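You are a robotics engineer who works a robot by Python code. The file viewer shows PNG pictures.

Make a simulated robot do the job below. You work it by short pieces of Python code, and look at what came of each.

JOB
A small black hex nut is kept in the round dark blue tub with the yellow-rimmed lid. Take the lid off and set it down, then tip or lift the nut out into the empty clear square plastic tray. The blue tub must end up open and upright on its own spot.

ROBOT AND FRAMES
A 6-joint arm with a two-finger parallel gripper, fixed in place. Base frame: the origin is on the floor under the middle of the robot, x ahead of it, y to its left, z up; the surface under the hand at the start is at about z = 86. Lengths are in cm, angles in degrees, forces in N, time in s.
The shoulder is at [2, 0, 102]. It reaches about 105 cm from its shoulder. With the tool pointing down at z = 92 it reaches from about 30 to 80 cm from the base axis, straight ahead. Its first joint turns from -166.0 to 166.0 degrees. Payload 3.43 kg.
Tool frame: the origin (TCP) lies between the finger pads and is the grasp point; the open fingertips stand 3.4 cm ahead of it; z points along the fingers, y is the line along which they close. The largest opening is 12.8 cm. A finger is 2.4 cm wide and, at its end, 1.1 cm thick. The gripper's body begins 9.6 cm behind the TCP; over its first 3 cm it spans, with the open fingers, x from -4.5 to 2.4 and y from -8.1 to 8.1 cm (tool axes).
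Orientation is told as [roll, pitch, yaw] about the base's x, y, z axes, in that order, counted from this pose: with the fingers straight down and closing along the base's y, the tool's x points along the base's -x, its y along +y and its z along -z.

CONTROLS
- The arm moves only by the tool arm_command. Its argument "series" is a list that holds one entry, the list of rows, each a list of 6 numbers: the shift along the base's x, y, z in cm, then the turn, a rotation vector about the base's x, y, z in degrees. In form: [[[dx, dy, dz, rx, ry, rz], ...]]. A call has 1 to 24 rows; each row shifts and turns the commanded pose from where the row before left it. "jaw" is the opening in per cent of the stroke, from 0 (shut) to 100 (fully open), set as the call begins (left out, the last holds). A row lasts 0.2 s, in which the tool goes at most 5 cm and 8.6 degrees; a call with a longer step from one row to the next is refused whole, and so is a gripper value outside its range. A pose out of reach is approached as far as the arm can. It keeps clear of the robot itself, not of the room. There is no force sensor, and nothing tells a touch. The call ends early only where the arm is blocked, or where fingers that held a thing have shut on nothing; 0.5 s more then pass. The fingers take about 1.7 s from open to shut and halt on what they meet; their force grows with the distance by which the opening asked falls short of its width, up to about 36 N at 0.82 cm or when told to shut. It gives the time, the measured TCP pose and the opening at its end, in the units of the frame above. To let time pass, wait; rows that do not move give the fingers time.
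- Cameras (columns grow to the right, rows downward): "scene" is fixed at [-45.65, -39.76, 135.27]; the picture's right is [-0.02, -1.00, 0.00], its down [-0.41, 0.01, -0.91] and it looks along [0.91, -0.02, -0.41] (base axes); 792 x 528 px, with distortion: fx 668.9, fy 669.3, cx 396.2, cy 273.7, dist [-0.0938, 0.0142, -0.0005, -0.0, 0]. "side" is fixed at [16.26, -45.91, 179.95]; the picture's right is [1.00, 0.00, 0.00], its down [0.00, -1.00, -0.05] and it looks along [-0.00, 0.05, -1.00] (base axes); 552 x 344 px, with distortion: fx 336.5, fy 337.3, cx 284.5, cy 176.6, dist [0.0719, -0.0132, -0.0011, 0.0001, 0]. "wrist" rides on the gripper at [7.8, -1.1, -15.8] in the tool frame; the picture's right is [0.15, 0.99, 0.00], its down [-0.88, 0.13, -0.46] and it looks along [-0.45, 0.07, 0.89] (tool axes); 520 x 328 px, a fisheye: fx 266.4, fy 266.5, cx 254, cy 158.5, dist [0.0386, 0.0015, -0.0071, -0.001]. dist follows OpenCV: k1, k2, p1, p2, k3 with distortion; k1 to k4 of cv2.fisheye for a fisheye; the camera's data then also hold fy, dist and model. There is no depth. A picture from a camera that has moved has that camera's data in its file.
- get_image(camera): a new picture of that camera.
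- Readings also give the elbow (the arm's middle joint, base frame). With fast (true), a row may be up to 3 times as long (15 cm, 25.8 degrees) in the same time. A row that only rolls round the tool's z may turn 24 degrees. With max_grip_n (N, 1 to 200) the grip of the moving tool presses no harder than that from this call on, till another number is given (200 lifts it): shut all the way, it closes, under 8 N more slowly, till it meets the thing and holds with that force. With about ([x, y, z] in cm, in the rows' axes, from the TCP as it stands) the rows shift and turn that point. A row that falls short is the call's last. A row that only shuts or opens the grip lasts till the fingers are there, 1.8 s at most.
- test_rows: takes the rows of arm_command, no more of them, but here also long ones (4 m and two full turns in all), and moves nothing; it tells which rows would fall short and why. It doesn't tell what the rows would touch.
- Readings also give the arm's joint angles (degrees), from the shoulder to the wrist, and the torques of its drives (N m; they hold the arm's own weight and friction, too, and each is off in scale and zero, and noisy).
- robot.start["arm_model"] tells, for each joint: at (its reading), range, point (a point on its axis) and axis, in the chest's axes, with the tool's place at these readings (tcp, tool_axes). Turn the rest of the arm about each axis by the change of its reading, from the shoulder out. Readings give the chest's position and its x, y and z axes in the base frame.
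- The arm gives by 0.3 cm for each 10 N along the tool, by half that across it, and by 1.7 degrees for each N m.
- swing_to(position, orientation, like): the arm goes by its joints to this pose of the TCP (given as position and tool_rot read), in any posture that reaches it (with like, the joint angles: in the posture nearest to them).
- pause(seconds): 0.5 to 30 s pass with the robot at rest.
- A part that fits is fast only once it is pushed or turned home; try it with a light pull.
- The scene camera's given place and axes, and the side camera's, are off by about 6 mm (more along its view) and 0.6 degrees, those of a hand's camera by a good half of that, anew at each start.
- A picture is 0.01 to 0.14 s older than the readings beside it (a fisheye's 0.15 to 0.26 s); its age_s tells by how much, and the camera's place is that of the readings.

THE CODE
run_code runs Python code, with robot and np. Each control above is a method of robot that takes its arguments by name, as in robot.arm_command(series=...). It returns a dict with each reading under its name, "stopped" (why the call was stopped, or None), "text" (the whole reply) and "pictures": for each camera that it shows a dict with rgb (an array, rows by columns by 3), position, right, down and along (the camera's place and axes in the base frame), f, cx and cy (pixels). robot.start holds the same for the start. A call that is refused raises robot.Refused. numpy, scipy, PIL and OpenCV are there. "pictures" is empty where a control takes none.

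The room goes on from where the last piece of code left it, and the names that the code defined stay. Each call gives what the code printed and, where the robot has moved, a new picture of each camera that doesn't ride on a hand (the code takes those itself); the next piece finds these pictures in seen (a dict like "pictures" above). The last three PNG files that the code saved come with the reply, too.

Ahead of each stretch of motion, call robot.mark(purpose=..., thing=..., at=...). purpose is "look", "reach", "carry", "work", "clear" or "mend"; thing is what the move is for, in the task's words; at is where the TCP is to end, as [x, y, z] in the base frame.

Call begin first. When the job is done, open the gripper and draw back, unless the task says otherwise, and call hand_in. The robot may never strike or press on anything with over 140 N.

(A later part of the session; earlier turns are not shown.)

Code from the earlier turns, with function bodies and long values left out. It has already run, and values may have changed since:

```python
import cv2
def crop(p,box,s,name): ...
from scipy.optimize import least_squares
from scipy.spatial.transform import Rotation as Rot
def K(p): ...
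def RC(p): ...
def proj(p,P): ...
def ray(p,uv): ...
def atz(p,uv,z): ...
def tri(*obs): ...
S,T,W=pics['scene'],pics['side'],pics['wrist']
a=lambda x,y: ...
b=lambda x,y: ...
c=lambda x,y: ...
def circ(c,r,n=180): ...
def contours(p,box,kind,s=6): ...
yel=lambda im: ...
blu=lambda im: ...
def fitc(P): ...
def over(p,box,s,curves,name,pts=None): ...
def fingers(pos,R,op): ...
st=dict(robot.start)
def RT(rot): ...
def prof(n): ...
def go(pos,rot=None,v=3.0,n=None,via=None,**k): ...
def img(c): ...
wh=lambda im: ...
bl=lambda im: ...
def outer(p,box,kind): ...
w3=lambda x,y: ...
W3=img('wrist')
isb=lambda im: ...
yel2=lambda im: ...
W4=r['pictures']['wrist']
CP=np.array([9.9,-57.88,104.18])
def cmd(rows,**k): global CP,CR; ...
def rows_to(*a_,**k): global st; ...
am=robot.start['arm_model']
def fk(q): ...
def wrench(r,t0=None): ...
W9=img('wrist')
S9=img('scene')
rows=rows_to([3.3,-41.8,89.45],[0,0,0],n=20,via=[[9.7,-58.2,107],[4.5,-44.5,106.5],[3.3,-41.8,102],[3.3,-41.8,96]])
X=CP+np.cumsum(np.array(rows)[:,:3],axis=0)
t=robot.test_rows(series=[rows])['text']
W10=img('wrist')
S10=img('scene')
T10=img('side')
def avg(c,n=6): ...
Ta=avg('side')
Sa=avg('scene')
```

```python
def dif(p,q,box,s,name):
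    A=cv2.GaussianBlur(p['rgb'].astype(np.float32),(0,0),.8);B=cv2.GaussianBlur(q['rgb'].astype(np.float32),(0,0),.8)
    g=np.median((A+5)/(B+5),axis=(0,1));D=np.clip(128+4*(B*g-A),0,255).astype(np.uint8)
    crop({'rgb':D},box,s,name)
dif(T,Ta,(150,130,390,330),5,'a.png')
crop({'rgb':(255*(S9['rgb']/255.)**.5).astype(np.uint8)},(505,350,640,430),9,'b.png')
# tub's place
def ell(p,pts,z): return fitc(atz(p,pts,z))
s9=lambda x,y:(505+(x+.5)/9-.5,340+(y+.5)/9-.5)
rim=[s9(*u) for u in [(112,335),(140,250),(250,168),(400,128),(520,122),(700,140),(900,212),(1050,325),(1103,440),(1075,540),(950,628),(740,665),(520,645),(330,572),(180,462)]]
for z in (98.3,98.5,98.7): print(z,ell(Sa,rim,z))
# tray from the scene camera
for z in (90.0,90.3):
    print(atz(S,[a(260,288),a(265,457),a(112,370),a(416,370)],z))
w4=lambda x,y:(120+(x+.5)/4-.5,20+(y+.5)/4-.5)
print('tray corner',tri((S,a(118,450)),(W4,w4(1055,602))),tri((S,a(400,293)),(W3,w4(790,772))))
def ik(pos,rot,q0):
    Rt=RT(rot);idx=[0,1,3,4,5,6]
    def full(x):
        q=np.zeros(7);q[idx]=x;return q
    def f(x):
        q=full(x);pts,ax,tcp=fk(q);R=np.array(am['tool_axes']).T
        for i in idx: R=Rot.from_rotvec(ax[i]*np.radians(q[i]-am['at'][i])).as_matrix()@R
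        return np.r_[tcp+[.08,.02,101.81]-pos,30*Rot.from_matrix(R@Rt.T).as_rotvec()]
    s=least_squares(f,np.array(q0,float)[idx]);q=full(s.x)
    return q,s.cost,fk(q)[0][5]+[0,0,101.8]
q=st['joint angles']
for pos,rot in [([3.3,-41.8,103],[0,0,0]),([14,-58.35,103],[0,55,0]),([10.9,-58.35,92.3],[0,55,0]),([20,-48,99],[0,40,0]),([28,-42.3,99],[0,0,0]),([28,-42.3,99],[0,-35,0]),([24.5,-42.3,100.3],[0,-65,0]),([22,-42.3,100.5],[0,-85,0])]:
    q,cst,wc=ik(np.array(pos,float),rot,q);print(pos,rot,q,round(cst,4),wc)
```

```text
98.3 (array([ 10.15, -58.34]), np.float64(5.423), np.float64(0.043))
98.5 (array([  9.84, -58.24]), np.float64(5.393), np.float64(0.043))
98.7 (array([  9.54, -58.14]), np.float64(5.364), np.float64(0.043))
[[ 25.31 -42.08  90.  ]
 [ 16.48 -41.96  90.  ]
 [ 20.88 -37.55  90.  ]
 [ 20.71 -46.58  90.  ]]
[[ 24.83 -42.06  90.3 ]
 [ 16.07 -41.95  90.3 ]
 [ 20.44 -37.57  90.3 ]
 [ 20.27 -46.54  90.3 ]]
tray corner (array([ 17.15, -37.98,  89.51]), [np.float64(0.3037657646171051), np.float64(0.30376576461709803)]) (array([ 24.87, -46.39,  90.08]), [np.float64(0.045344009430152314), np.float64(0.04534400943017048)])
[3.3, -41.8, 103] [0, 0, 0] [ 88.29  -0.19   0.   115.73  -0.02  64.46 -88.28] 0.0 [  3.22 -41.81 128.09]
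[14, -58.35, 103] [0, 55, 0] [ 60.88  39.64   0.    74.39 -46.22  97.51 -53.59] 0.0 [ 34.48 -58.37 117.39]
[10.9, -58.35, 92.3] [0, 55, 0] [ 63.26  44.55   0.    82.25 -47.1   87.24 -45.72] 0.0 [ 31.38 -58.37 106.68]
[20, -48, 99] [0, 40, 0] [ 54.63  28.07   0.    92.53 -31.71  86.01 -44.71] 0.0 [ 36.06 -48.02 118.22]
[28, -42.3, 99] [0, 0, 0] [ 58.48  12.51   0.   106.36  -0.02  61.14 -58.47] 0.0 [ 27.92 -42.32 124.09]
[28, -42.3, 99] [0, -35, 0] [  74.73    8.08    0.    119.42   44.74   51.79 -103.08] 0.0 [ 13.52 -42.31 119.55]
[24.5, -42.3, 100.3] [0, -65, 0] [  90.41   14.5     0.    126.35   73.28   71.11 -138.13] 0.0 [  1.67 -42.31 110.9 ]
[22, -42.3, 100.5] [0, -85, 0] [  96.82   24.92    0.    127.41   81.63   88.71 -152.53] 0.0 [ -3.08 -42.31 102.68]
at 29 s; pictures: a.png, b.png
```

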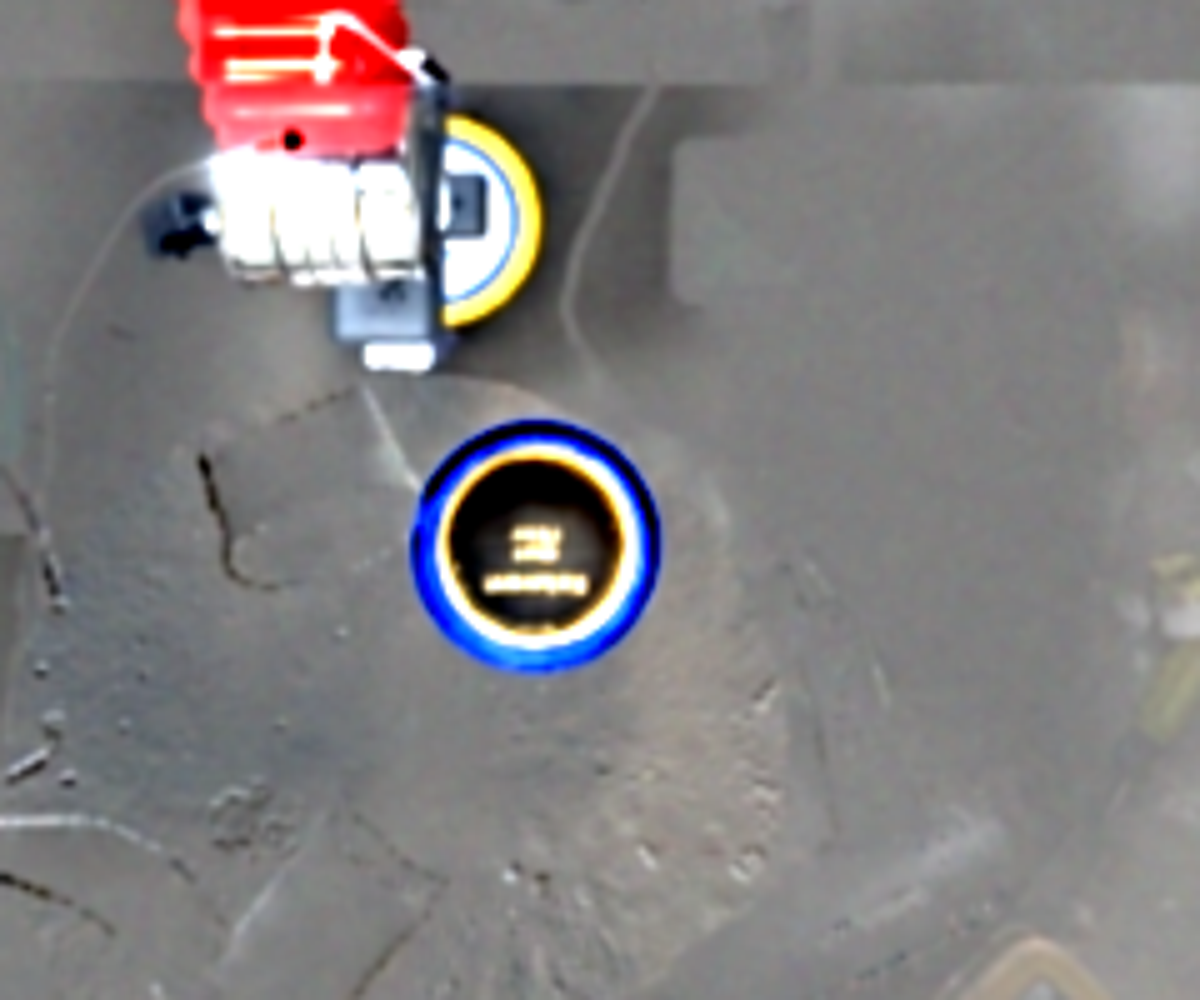

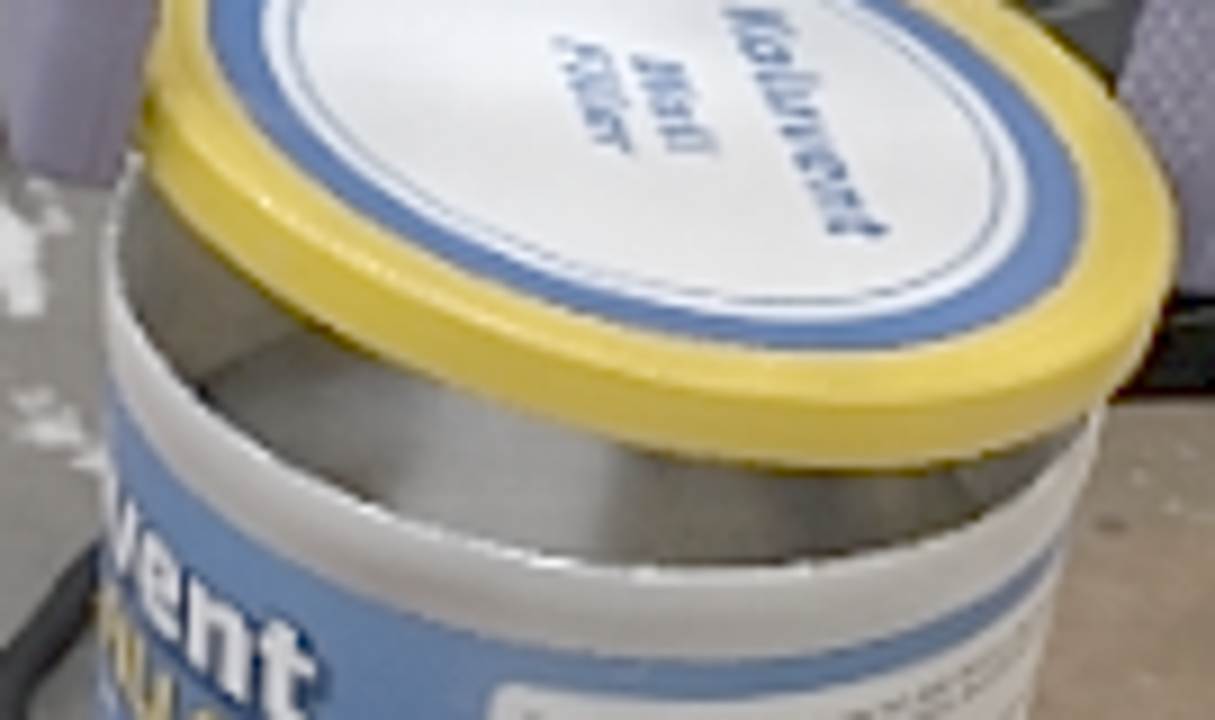

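```python
robot.mark(purpose='clear',thing='yellow-rimmed lid',at=[3.3,-41.8,89.45])
cmd([[0]*6],jaw=100)
print(st['opening'])
if st['opening']>12.5:
    n=20
    rows=np.array(rows_to([13,-58.3,102.6],None,n=n,via=[[3.3,-41.8,97],[3.5,-42.2,105.5],[12.5,-57.0,107]]))
    rows[4:,4]=np.diff(prof(n-4))*55
    print(CP+np.cumsum(rows[:,:3],axis=0))
    t=robot.test_rows(series=[rows.tolist()])['text'];print(t)
    if 'every row' in t:
        robot.mark(purpose='reach',thing='blue tub',at=[10.9,-58.3,92.4])
        cmd(rows.tolist())
W11=avg('wrist',4);S11=img('scene')
F=fingers(np.array(st['position']),RT(st['tool_rot']),st['opening'])
over(W11,(100,30,480,290),4,F+[circ([9.9,-58.3,98.5],5.4,50),circ([9.9,-58.3,94.6],5.15,50)],'a.png')
over(S11,(320,300,660,528),4,F,'b.png')
```

```text
{'stopped': None, 'clock': 29.5, 'position': [3.47, -41.71, 89.48], 'tool_rot': [0.1, -0.2, -0.1], 'opening': 12.83, 'joint angles': [88.1, 10.0, 0.0, 125.5, 0.2, 44.5, -88.2], 'joint torques': [1.1, -15.25, 1.59, -6.12, -0.19, -0.01, 0.12]}
12.83
[[  3.3  -41.8   89.67]
 [  3.3  -41.8   90.31]
 [  3.3  -41.8   91.36]
 [  3.3  -41.8   92.79]
 [  3.3  -41.81  94.58]
 [  3.32 -41.84  96.66]
 [  3.35 -41.91  99.  ]
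 [  3.41 -42.02 101.54]
 [  4.04 -43.07 103.85]
 [  5.26 -45.08 105.2 ]
 [  6.63 -47.34 105.91]
 [  8.   -49.6  106.25]
 [  9.32 -51.77 106.41]
 [ 10.52 -53.77 106.42]
 [ 11.58 -55.56 106.21]
 [ 12.4  -56.98 105.55]
 [ 12.77 -57.73 104.41]
 [ 12.91 -58.06 103.42]
 [ 12.98 -58.24 102.81]
 [ 13.   -58.3  102.6 ]]
every row is in reach
{'stopped': None, 'clock': 33.8, 'position': [13.14, -58.17, 102.67], 'tool_rot': [0.2, 54.6, 0.0], 'opening': 12.83, 'joint angles': [61.6, 39.0, 0.0, 75.6, -46.1, 96.6, -53.6], 'joint torques': [0.73, -27.27, 1.15, -6.8, -1.13, 0.56, 0.05]}
at 34 s; pictures: scene, side, a.png, b.png
```

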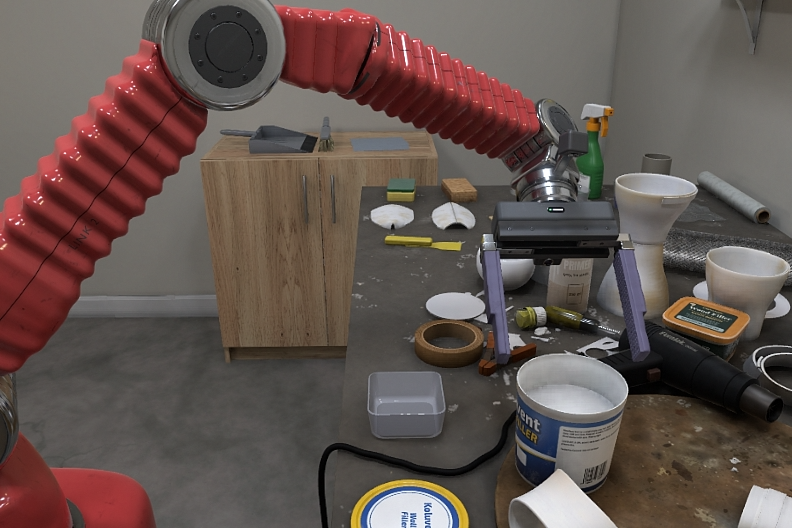

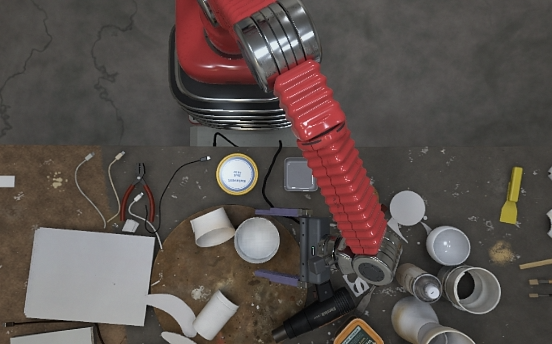

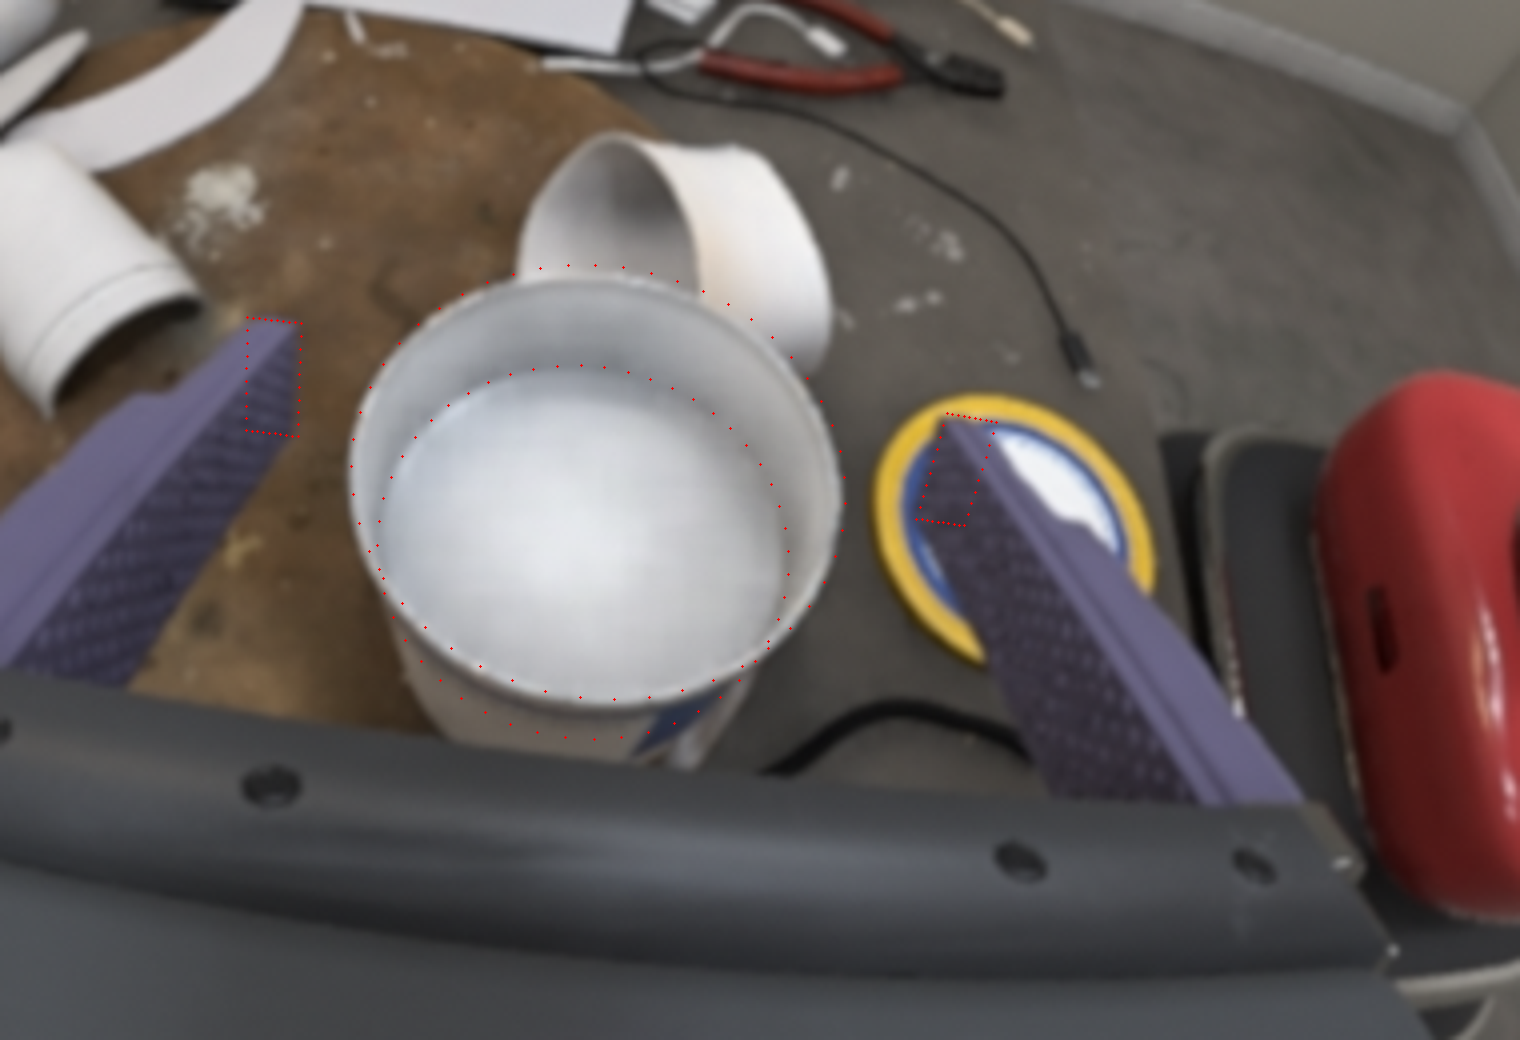

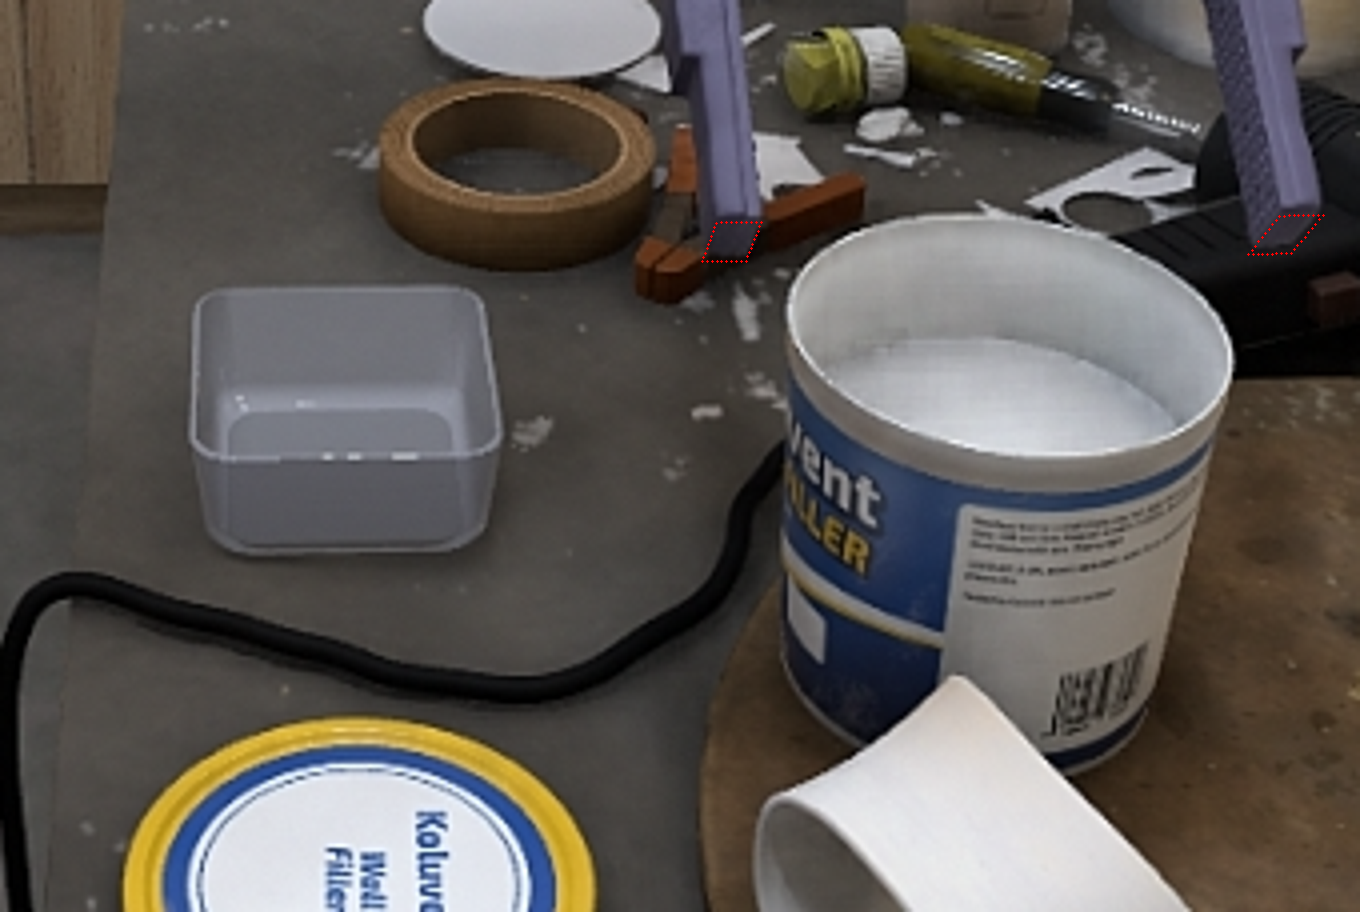

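```python
robot.mark(purpose='reach',thing='blue tub',at=[11.0,-58.35,92.4])
go([10.95,-58.42,92.4],n=8)
W12=img('wrist')
cmd([[0]*6],jaw=0)
W13=img('wrist');S13=img('scene');st13=st
F=fingers(np.array(st['position']),RT(st['tool_rot']),st['opening'])
over(W13,(60,0,460,280),3,F+[circ([10.05,-58.35,98.4],5.4,50),circ([10.05,-58.35,94.5],5.15,50)],'a.png')
over(S13,(460,280,680,528),4,F,'b.png')
```

```text
{'stopped': None, 'clock': 35.9, 'position': [11.06, -58.44, 92.48], 'tool_rot': [0.3, 54.6, 0.1], 'opening': 12.83, 'joint angles': [63.3, 44.5, 0.0, 81.7, -46.7, 87.5, -46.2], 'joint torques': [0.63, -27.56, 1.71, -6.3, -1.05, 0.63, 0.1]}
{'stopped': None, 'clock': 37.3, 'position': [11.1, -58.43, 92.48], 'tool_rot': [0.3, 54.6, 0.1], 'opening': 10.32, 'joint angles': [63.2, 44.5, 0.0, 81.6, -46.7, 87.6, -46.2], 'joint torques': [0.83, -27.34, 1.23, -6.91, -0.8, 0.64, 0.02]}
at 37 s; pictures: scene, side, a.png, b.png
```

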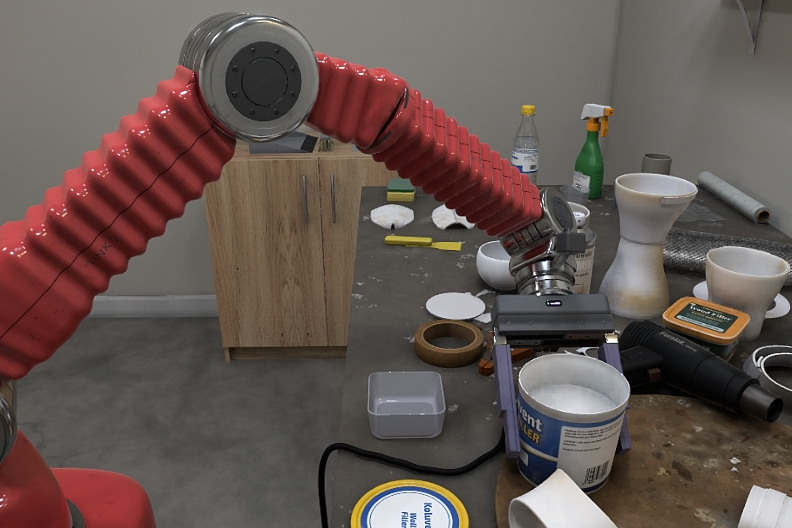

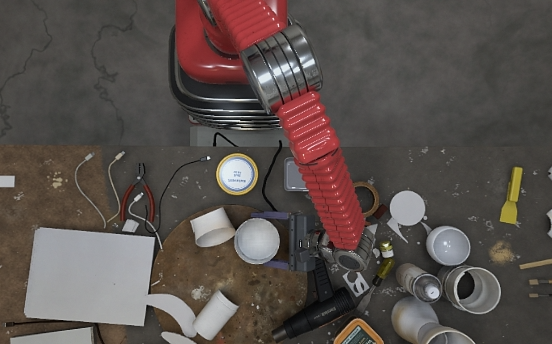

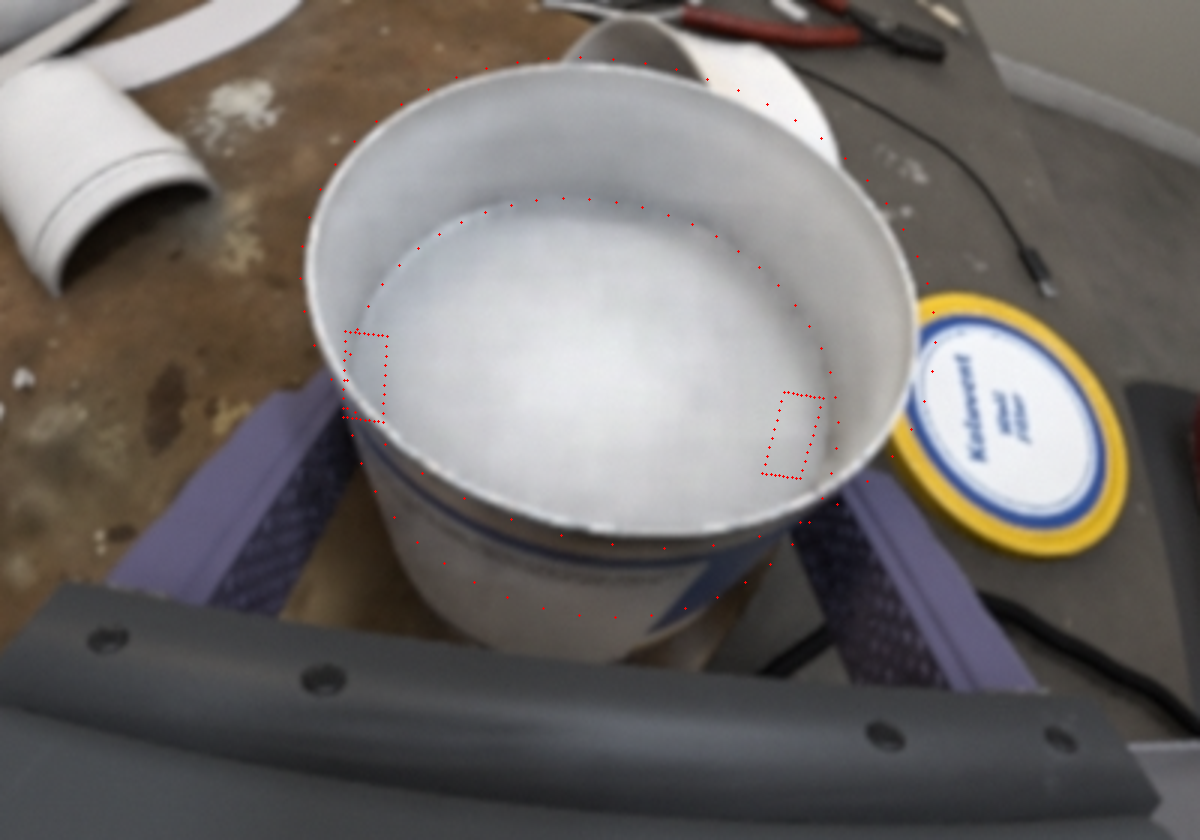

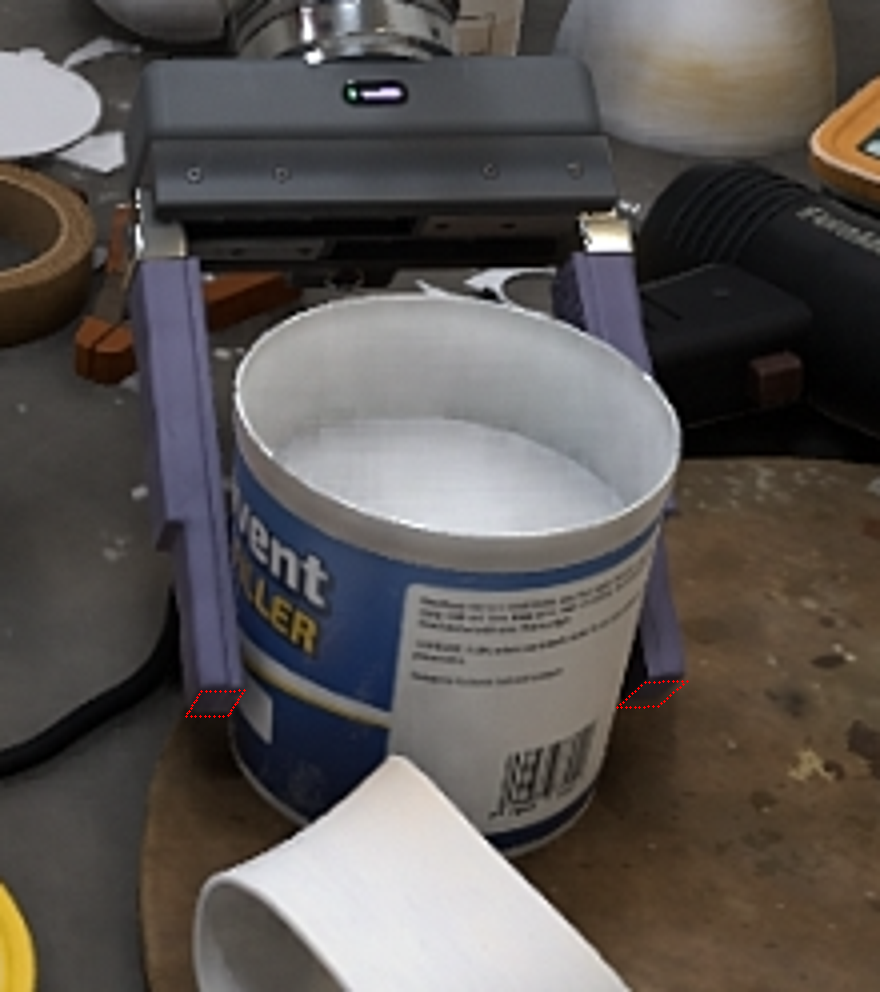

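```python
CPg=CP.copy()
lip=np.array([-6.4,0,5.95])
def Ry(t): return Rot.from_euler('y',-t,degrees=True).as_matrix()
tubpts=np.vstack([circ([-1,0,z],r,60) for z,r in zip(np.linspace(-4.5,5.95,12),np.linspace(5.05,5.5,12))])
def pour(t,lx=22.0,ly=-42.1,clear=91.3):
    R=Ry(t);p=np.array([lx,ly,0])-R@lip;Q=tubpts@R.T+p
    p[2]+=clear-Q[:,2].min()
    return p
for t in range(25,140,10): print(t,pour(t),(pour(t)+Ry(t)@lip))
tg=pour(25)+[0,0,.4]
n=18
rows=np.array(rows_to(tg,None,n=n,via=[[11.2,-58.2,97.5],[17,-54,99]]))
rows[5:,4]=-np.diff(prof(n-5))*25
t=robot.test_rows(series=[rows.tolist()])['text'];print(t)
if 'every row' in t:
    robot.mark(purpose='carry',thing='blue tub',at=tg.round(1).tolist())
    cmd(rows.tolist())
Rg=RT(st13['tool_rot']);Pg=np.array(st13['position'])
def held(C): return (C-Pg)@Rg@RT(st['tool_rot']).T+np.array(st['position'])
def show():
    global Wn,Sn
    Wn=img('wrist');Sn=img('scene')
    cv=[held(circ([10.15,-58.5,98.35],5.4,50)),held(circ([10.15,-58.5,94.45],5.15,50))]
    over(Wn,(60,0,460,280),3,cv,'a.png')
    over(Sn,(320,230,520,460),4.5,cv,'b.png')
show()
```

```text
25 [ 30.31 -42.1   97.94] [ 22.   -42.1  100.62]
35 [ 30.66 -42.1   98.46] [ 22.   -42.1   99.66]
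45 [ 30.73 -42.1   98.76] [ 22.   -42.1   98.44]
55 [ 30.54 -42.1   98.84] [ 22.   -42.1   97.01]
65 [ 30.1  -42.1   98.68] [ 22.  -42.1  95.4]
75 [ 29.4  -42.1   98.31] [ 22.   -42.1   93.67]
85 [ 28.49 -42.1   97.72] [ 22.   -42.1   91.86]
95 [ 27.37 -42.1   98.29] [ 22.  -42.1  91.4]
105 [ 26.09 -42.1   99.12] [ 22.  -42.1  91.4]
115 [ 24.69 -42.1   99.71] [ 22.   -42.1   91.39]
125 [ 23.2  -42.1  100.04] [ 22.   -42.1   91.38]
135 [ 21.68 -42.1  100.1 ] [ 22.   -42.1   91.37]
every row is in reach
{'stopped': None, 'clock': 41.6, 'position': [30.36, -42.2, 98.38], 'tool_rot': [0.0, 30.1, 0.2], 'opening': 10.32, 'joint angles': [45.8, 26.6, 0.0, 91.8, -21.2, 83.9, -39.5], 'joint torques': [1.15, -26.58, 1.66, -9.21, -1.39, 1.22, 0.05]}
at 42 s; pictures: scene, side, a.png, b.png
```

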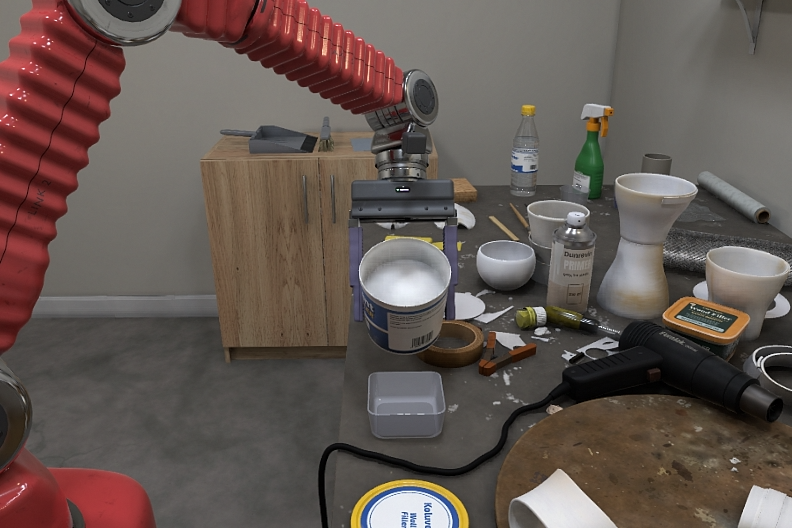

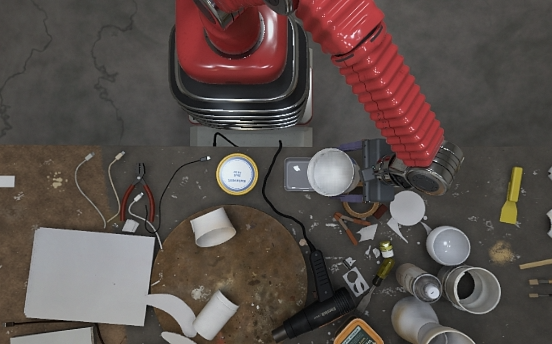

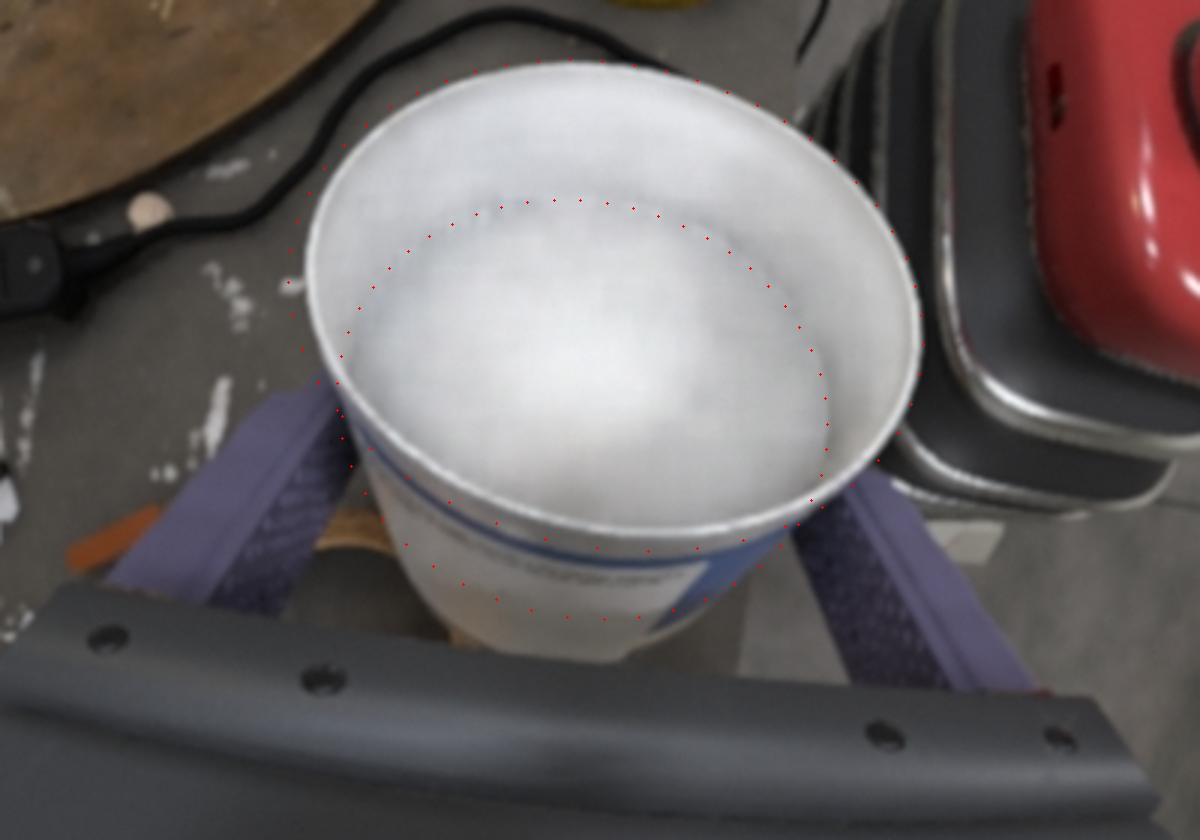

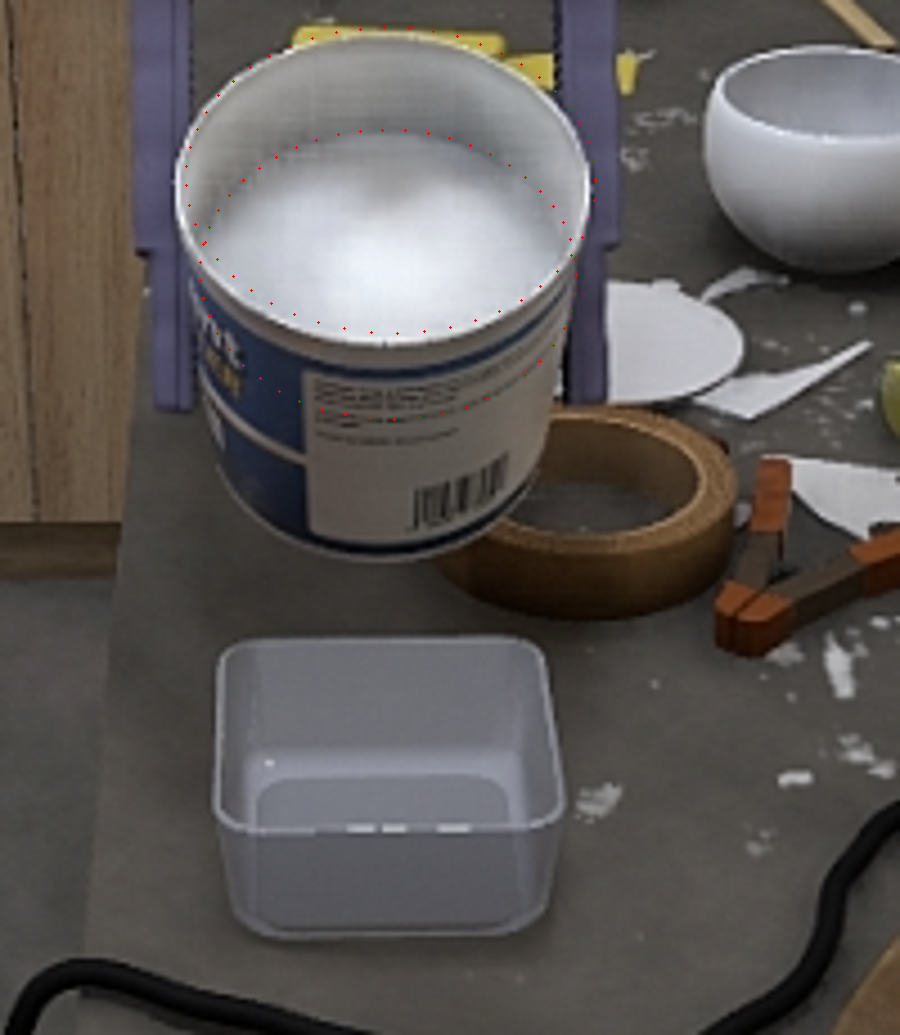

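```python
tilt=25
def tip(t1,n,lx=22.7):
    global tilt
    s=prof(n);ts=tilt+(t1-tilt)*s
    off=CP-pour(tilt,lx)
    X=np.array([pour(t,lx)+off*(1-u) for t,u in zip(ts,s)])
    rows=np.c_[np.diff(X,axis=0),np.zeros(n),-np.diff(ts),np.zeros(n)].tolist()
    t=robot.test_rows(series=[rows])['text'];print(t)
    if 'every row' in t:
        robot.mark(purpose='work',thing='blue tub, to tip the nut into the tray',at=X[-1].round(1).tolist())
        cmd(rows);tilt=t1
tip(85,15)
show()
```

```text
every row is in reach
{'stopped': None, 'clock': 44.9, 'position': [29.15, -42.06, 97.67], 'tool_rot': [-0.3, -30.0, 0.0], 'opening': 10.32, 'joint angles': [70.8, 8.8, 0.0, 118.4, 38.8, 48.8, -96.0], 'joint torques': [0.84, -20.01, 1.85, -9.78, 1.18, 0.08, 0.08]}
at 45 s; pictures: scene, side, a.png, b.png
```

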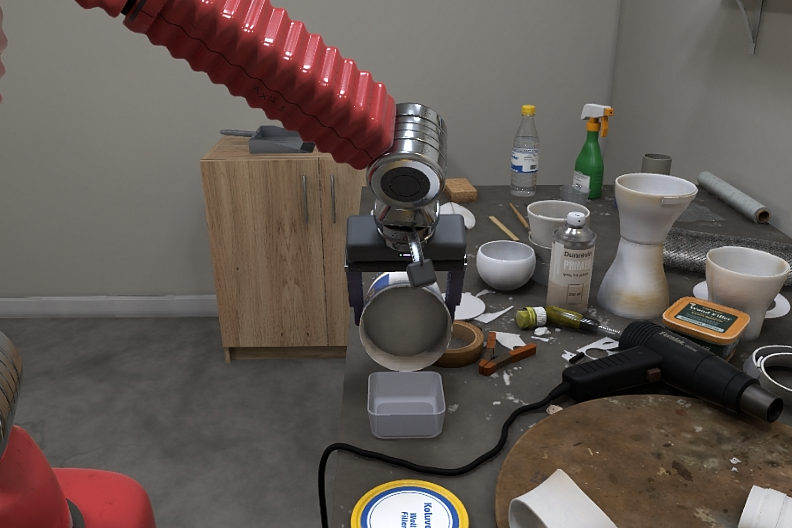

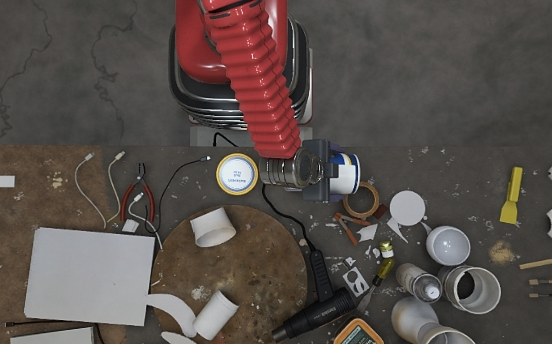

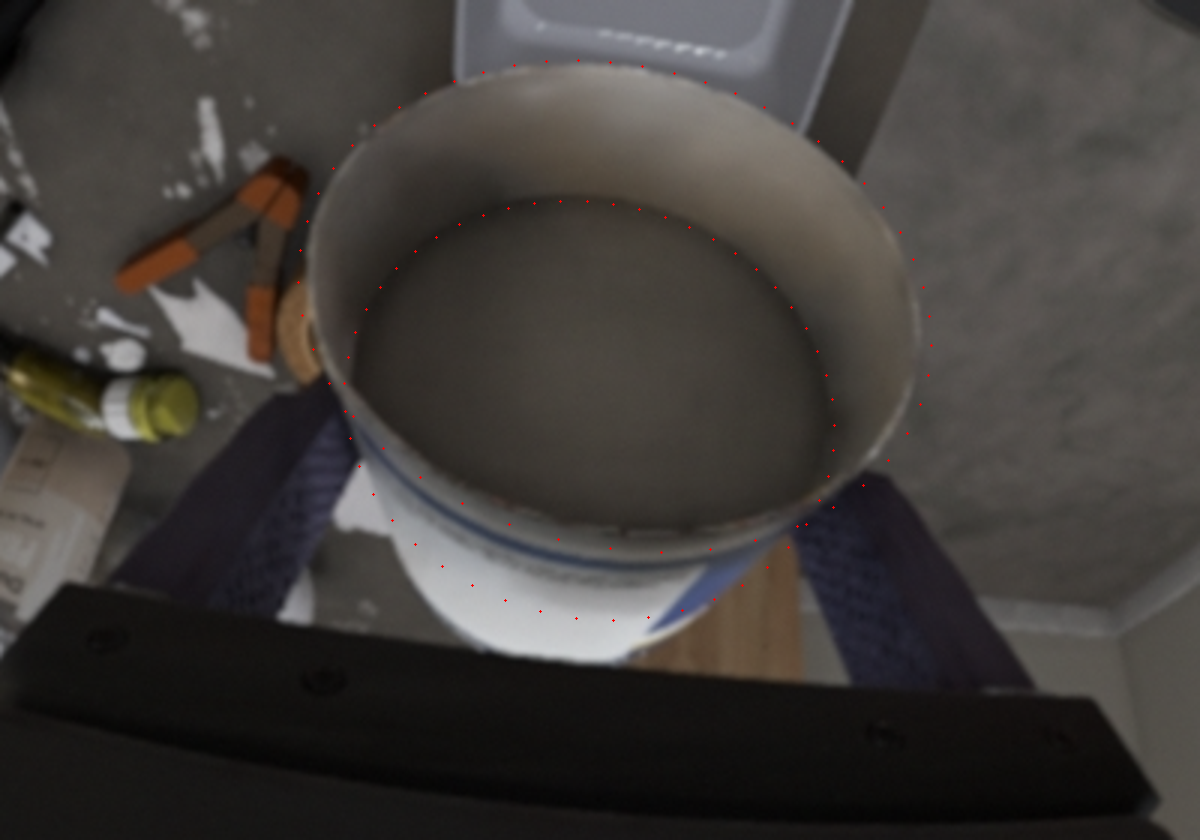

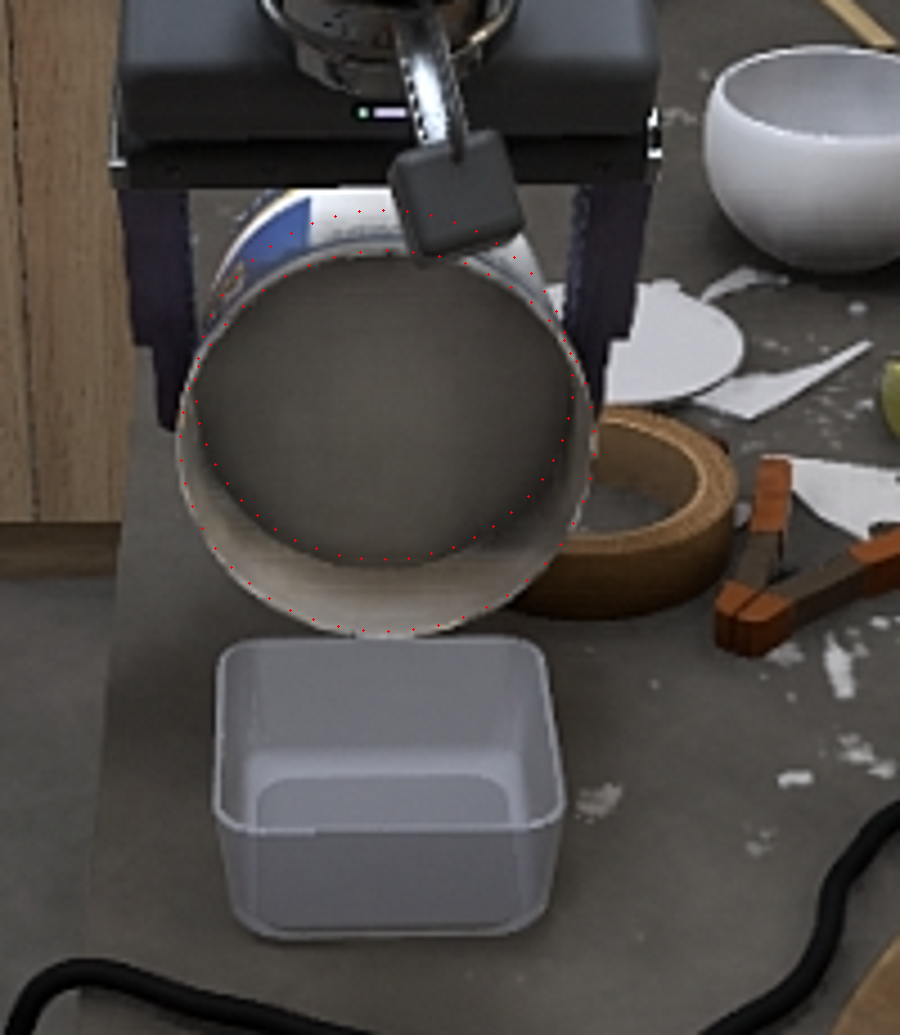

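```python
_pour=pour
def pour(t,lx=22.7): return _pour(t,lx,clear=91.3-0.6*np.clip((t-88)/20,0,1))
tip(122,18)
show()
```

```text
every row is in reach
{'stopped': None, 'clock': 48.6, 'position': [24.18, -42.04, 99.33], 'tool_rot': [-0.2, -67.2, 0.0], 'opening': 10.32, 'joint angles': [91.2, 16.0, 0.0, 127.4, 75.1, 72.4, -141.4], 'joint torques': [0.89, -20.01, 1.44, -7.07, 1.86, 2.35, 0.08]}
at 49 s; pictures: scene, side, a.png, b.png
```

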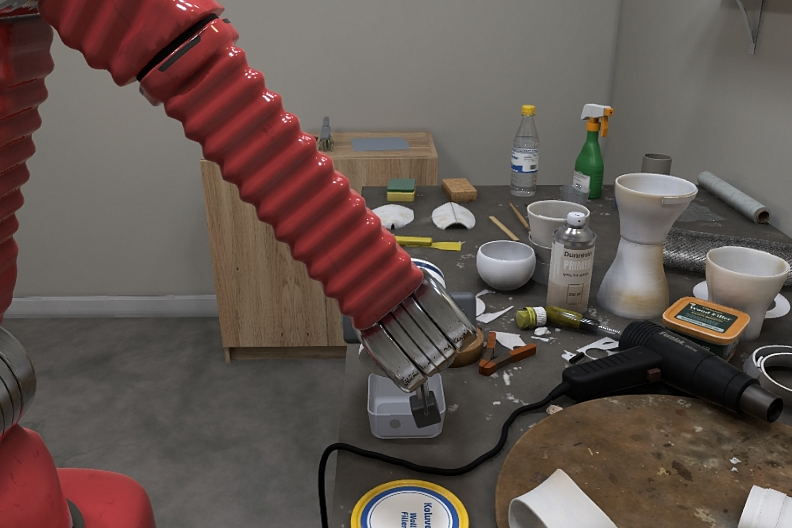

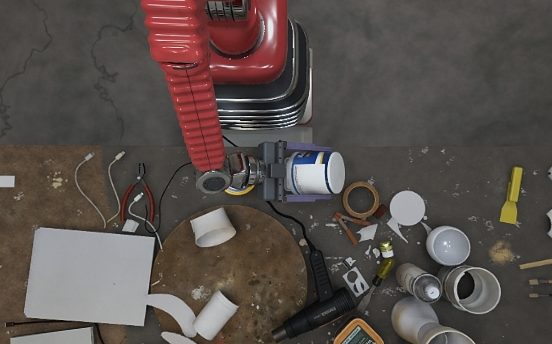

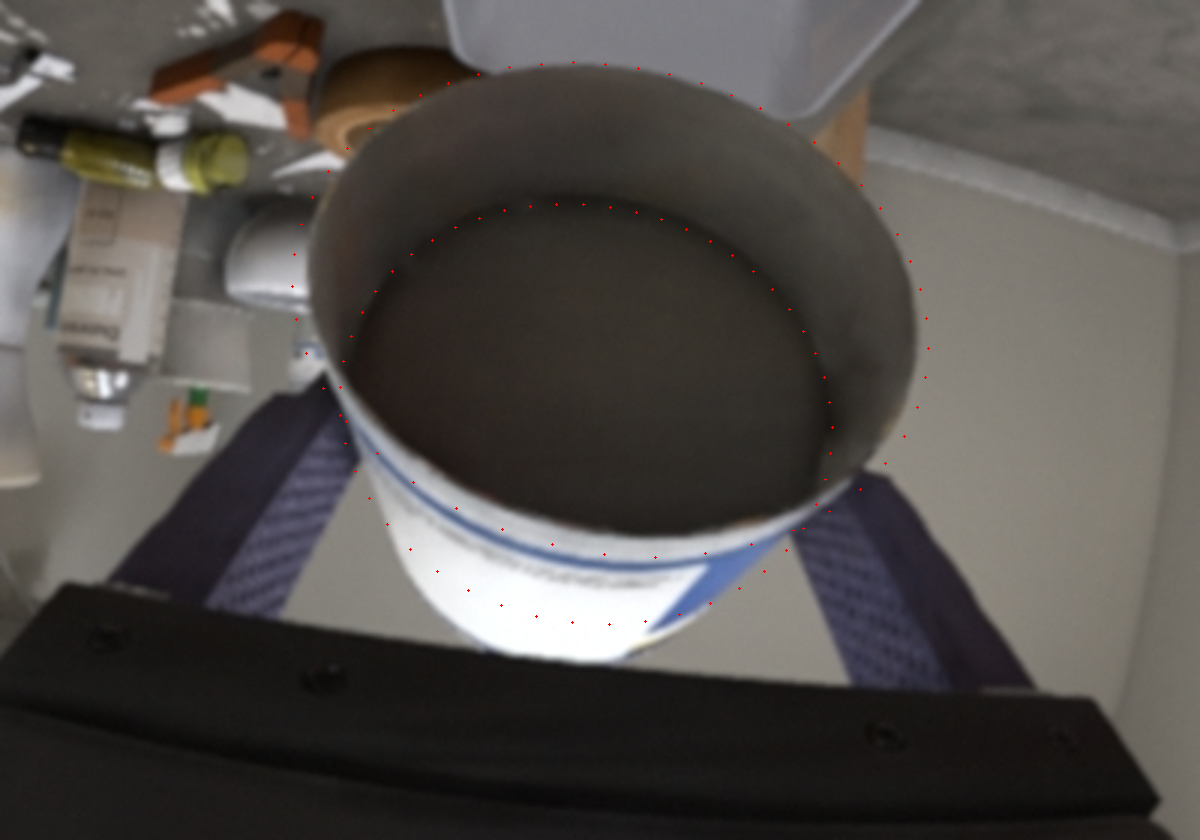

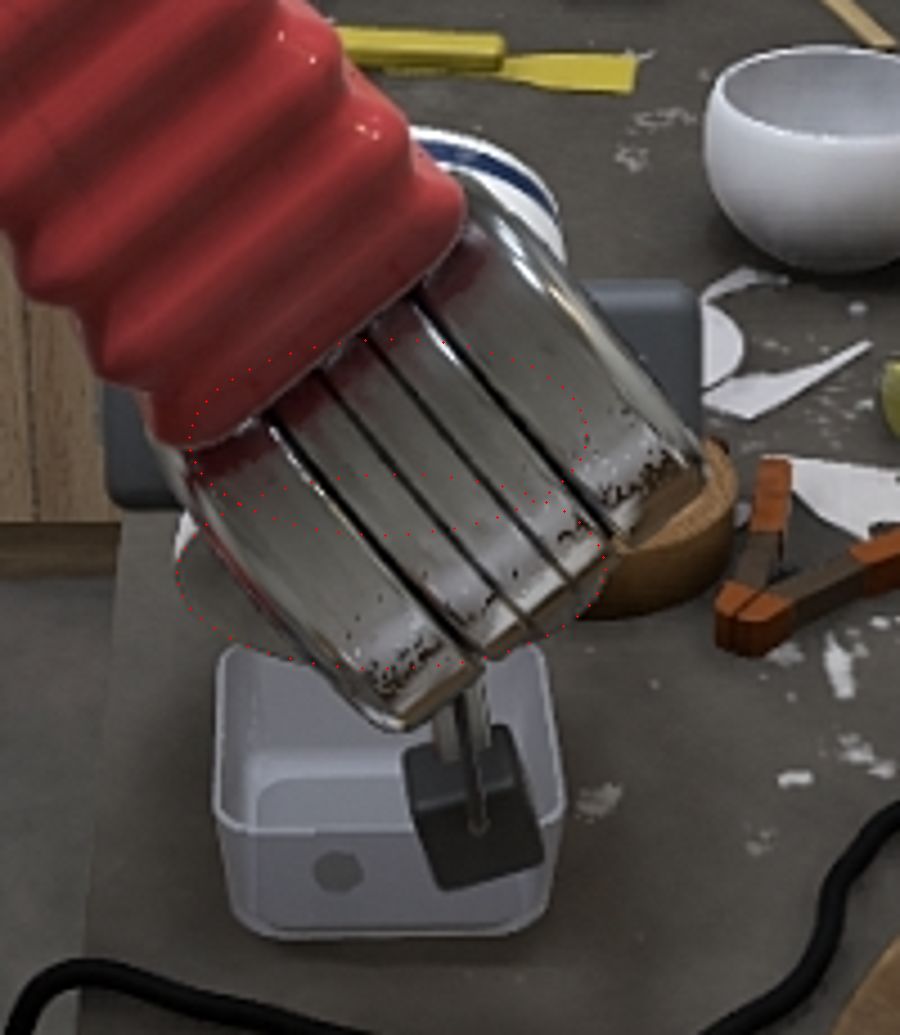

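```python
n=24;u=np.linspace(0,1,n+1)
sm=lambda x:(1-np.cos(np.pi*np.clip(x,0,1)))/2
ts=122*(1-sm(u))
end=np.array([10.75,-57.95,94.4])
X=np.c_[CP[0]+(end[0]-CP[0])*sm((u-.25)/.72),CP[1]+(end[1]-CP[1])*sm((u-.22)/.72),CP[2]+1.8*sm(u/.25)+(end[2]-CP[2]-1.8)*sm((u-.5)/.5)]
for x,t_ in list(zip(X,ts))[::2]:
    Q=tubpts@Ry(t_).T+x;print(round(t_),x,'low',Q[Q[:,2].argmin()],'xmin',round(Q[:,0].min(),1),'cam',x+RT([0,55-t_,0])@[7.8,-1.1,-15.8])
rows=np.c_[np.diff(X,axis=0),np.zeros(n),-np.diff(ts),np.zeros(n)].tolist()
t=robot.test_rows(series=[rows])['text'];print(t)
if 'every row' in t:
    robot.mark(purpose='carry',thing='blue tub',at=[10.75,-57.95,92.4])
    cmd(rows)
Wn=img('wrist');Sn=img('scene');Tn=img('side')
over(Wn,(60,0,460,280),3,[held(circ([10.15,-58.5,98.35],5.4,50))],'a.png')
crop(Sn,(340,300,680,528),4,'b.png')
```

```text
122 [ 24.35 -42.1   99.37] low [ 22.75 -42.1   90.7 ] xmin 16.9 cam [  6.76 -43.2   98.36]
120 [ 24.35 -42.1   99.82] low [ 22.44 -42.1   91.21] xmin 17.0 cam [  6.74 -43.2   99.45]
114 [ 24.35 -42.1  100.72] low [ 21.54 -42.1   92.37] xmin 17.1 cam [  6.8  -43.2  102.22]
104 [ 24.35 -42.17 101.17] low [ 20.17 -42.17  93.41] xmin 17.5 cam [  7.3  -43.27 105.6 ]
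92 [ 23.91 -43.05 101.17] low [ 18.13 -43.05  94.51] xmin 17.8 cam [  8.24 -44.15 109.23]
77 [ 22.63 -44.84 101.17] low [ 25.63 -44.84  94.25] xmin 15.4 cam [  9.53 -45.94 112.94]
61 [ 20.69 -47.31 101.17] low [ 21.7  -47.31  93.69] xmin 12.3 cam [ 11.28 -48.41 116.06]
45 [ 18.34 -50.14 100.71] low [ 17.27 -50.14  93.25] xmin 9.5 cam [ 13.34 -51.24 117.61]
31 [ 15.89 -52.95  99.47] low [ 12.96 -52.95  92.53] xmin 7.3 cam [ 15.34 -54.05 117.09]
18 [ 13.65 -55.38  97.78] low [  9.27 -55.38  91.64] xmin 5.6 cam [ 16.97 -56.48 115.09]
8 [ 11.92 -57.11  96.09] low [  6.58 -57.11  90.78] xmin 4.6 cam [ 18.11 -58.21 112.59]
2 [ 10.93 -57.91  94.85] low [  5.05 -57.91  90.14] xmin 4.2 cam [ 18.84 -59.01 110.6 ]
0 [ 10.75 -57.95  94.4 ] low [ 14.8  -57.95  89.9 ] xmin 4.2 cam [ 19.22 -59.05 109.85]
every row is in reach
{'stopped': None, 'clock': 53.7, 'position': [10.71, -58.06, 94.36], 'tool_rot': [0.1, 54.8, -0.1], 'opening': 10.32, 'joint angles': [63.4, 42.3, 0.0, 82.7, -46.8, 88.4, -47.0], 'joint torques': [1.25, -31.43, 1.67, -8.59, -2.46, 1.88, 0.13]}
at 54 s; pictures: scene, side, a.png, b.png
```

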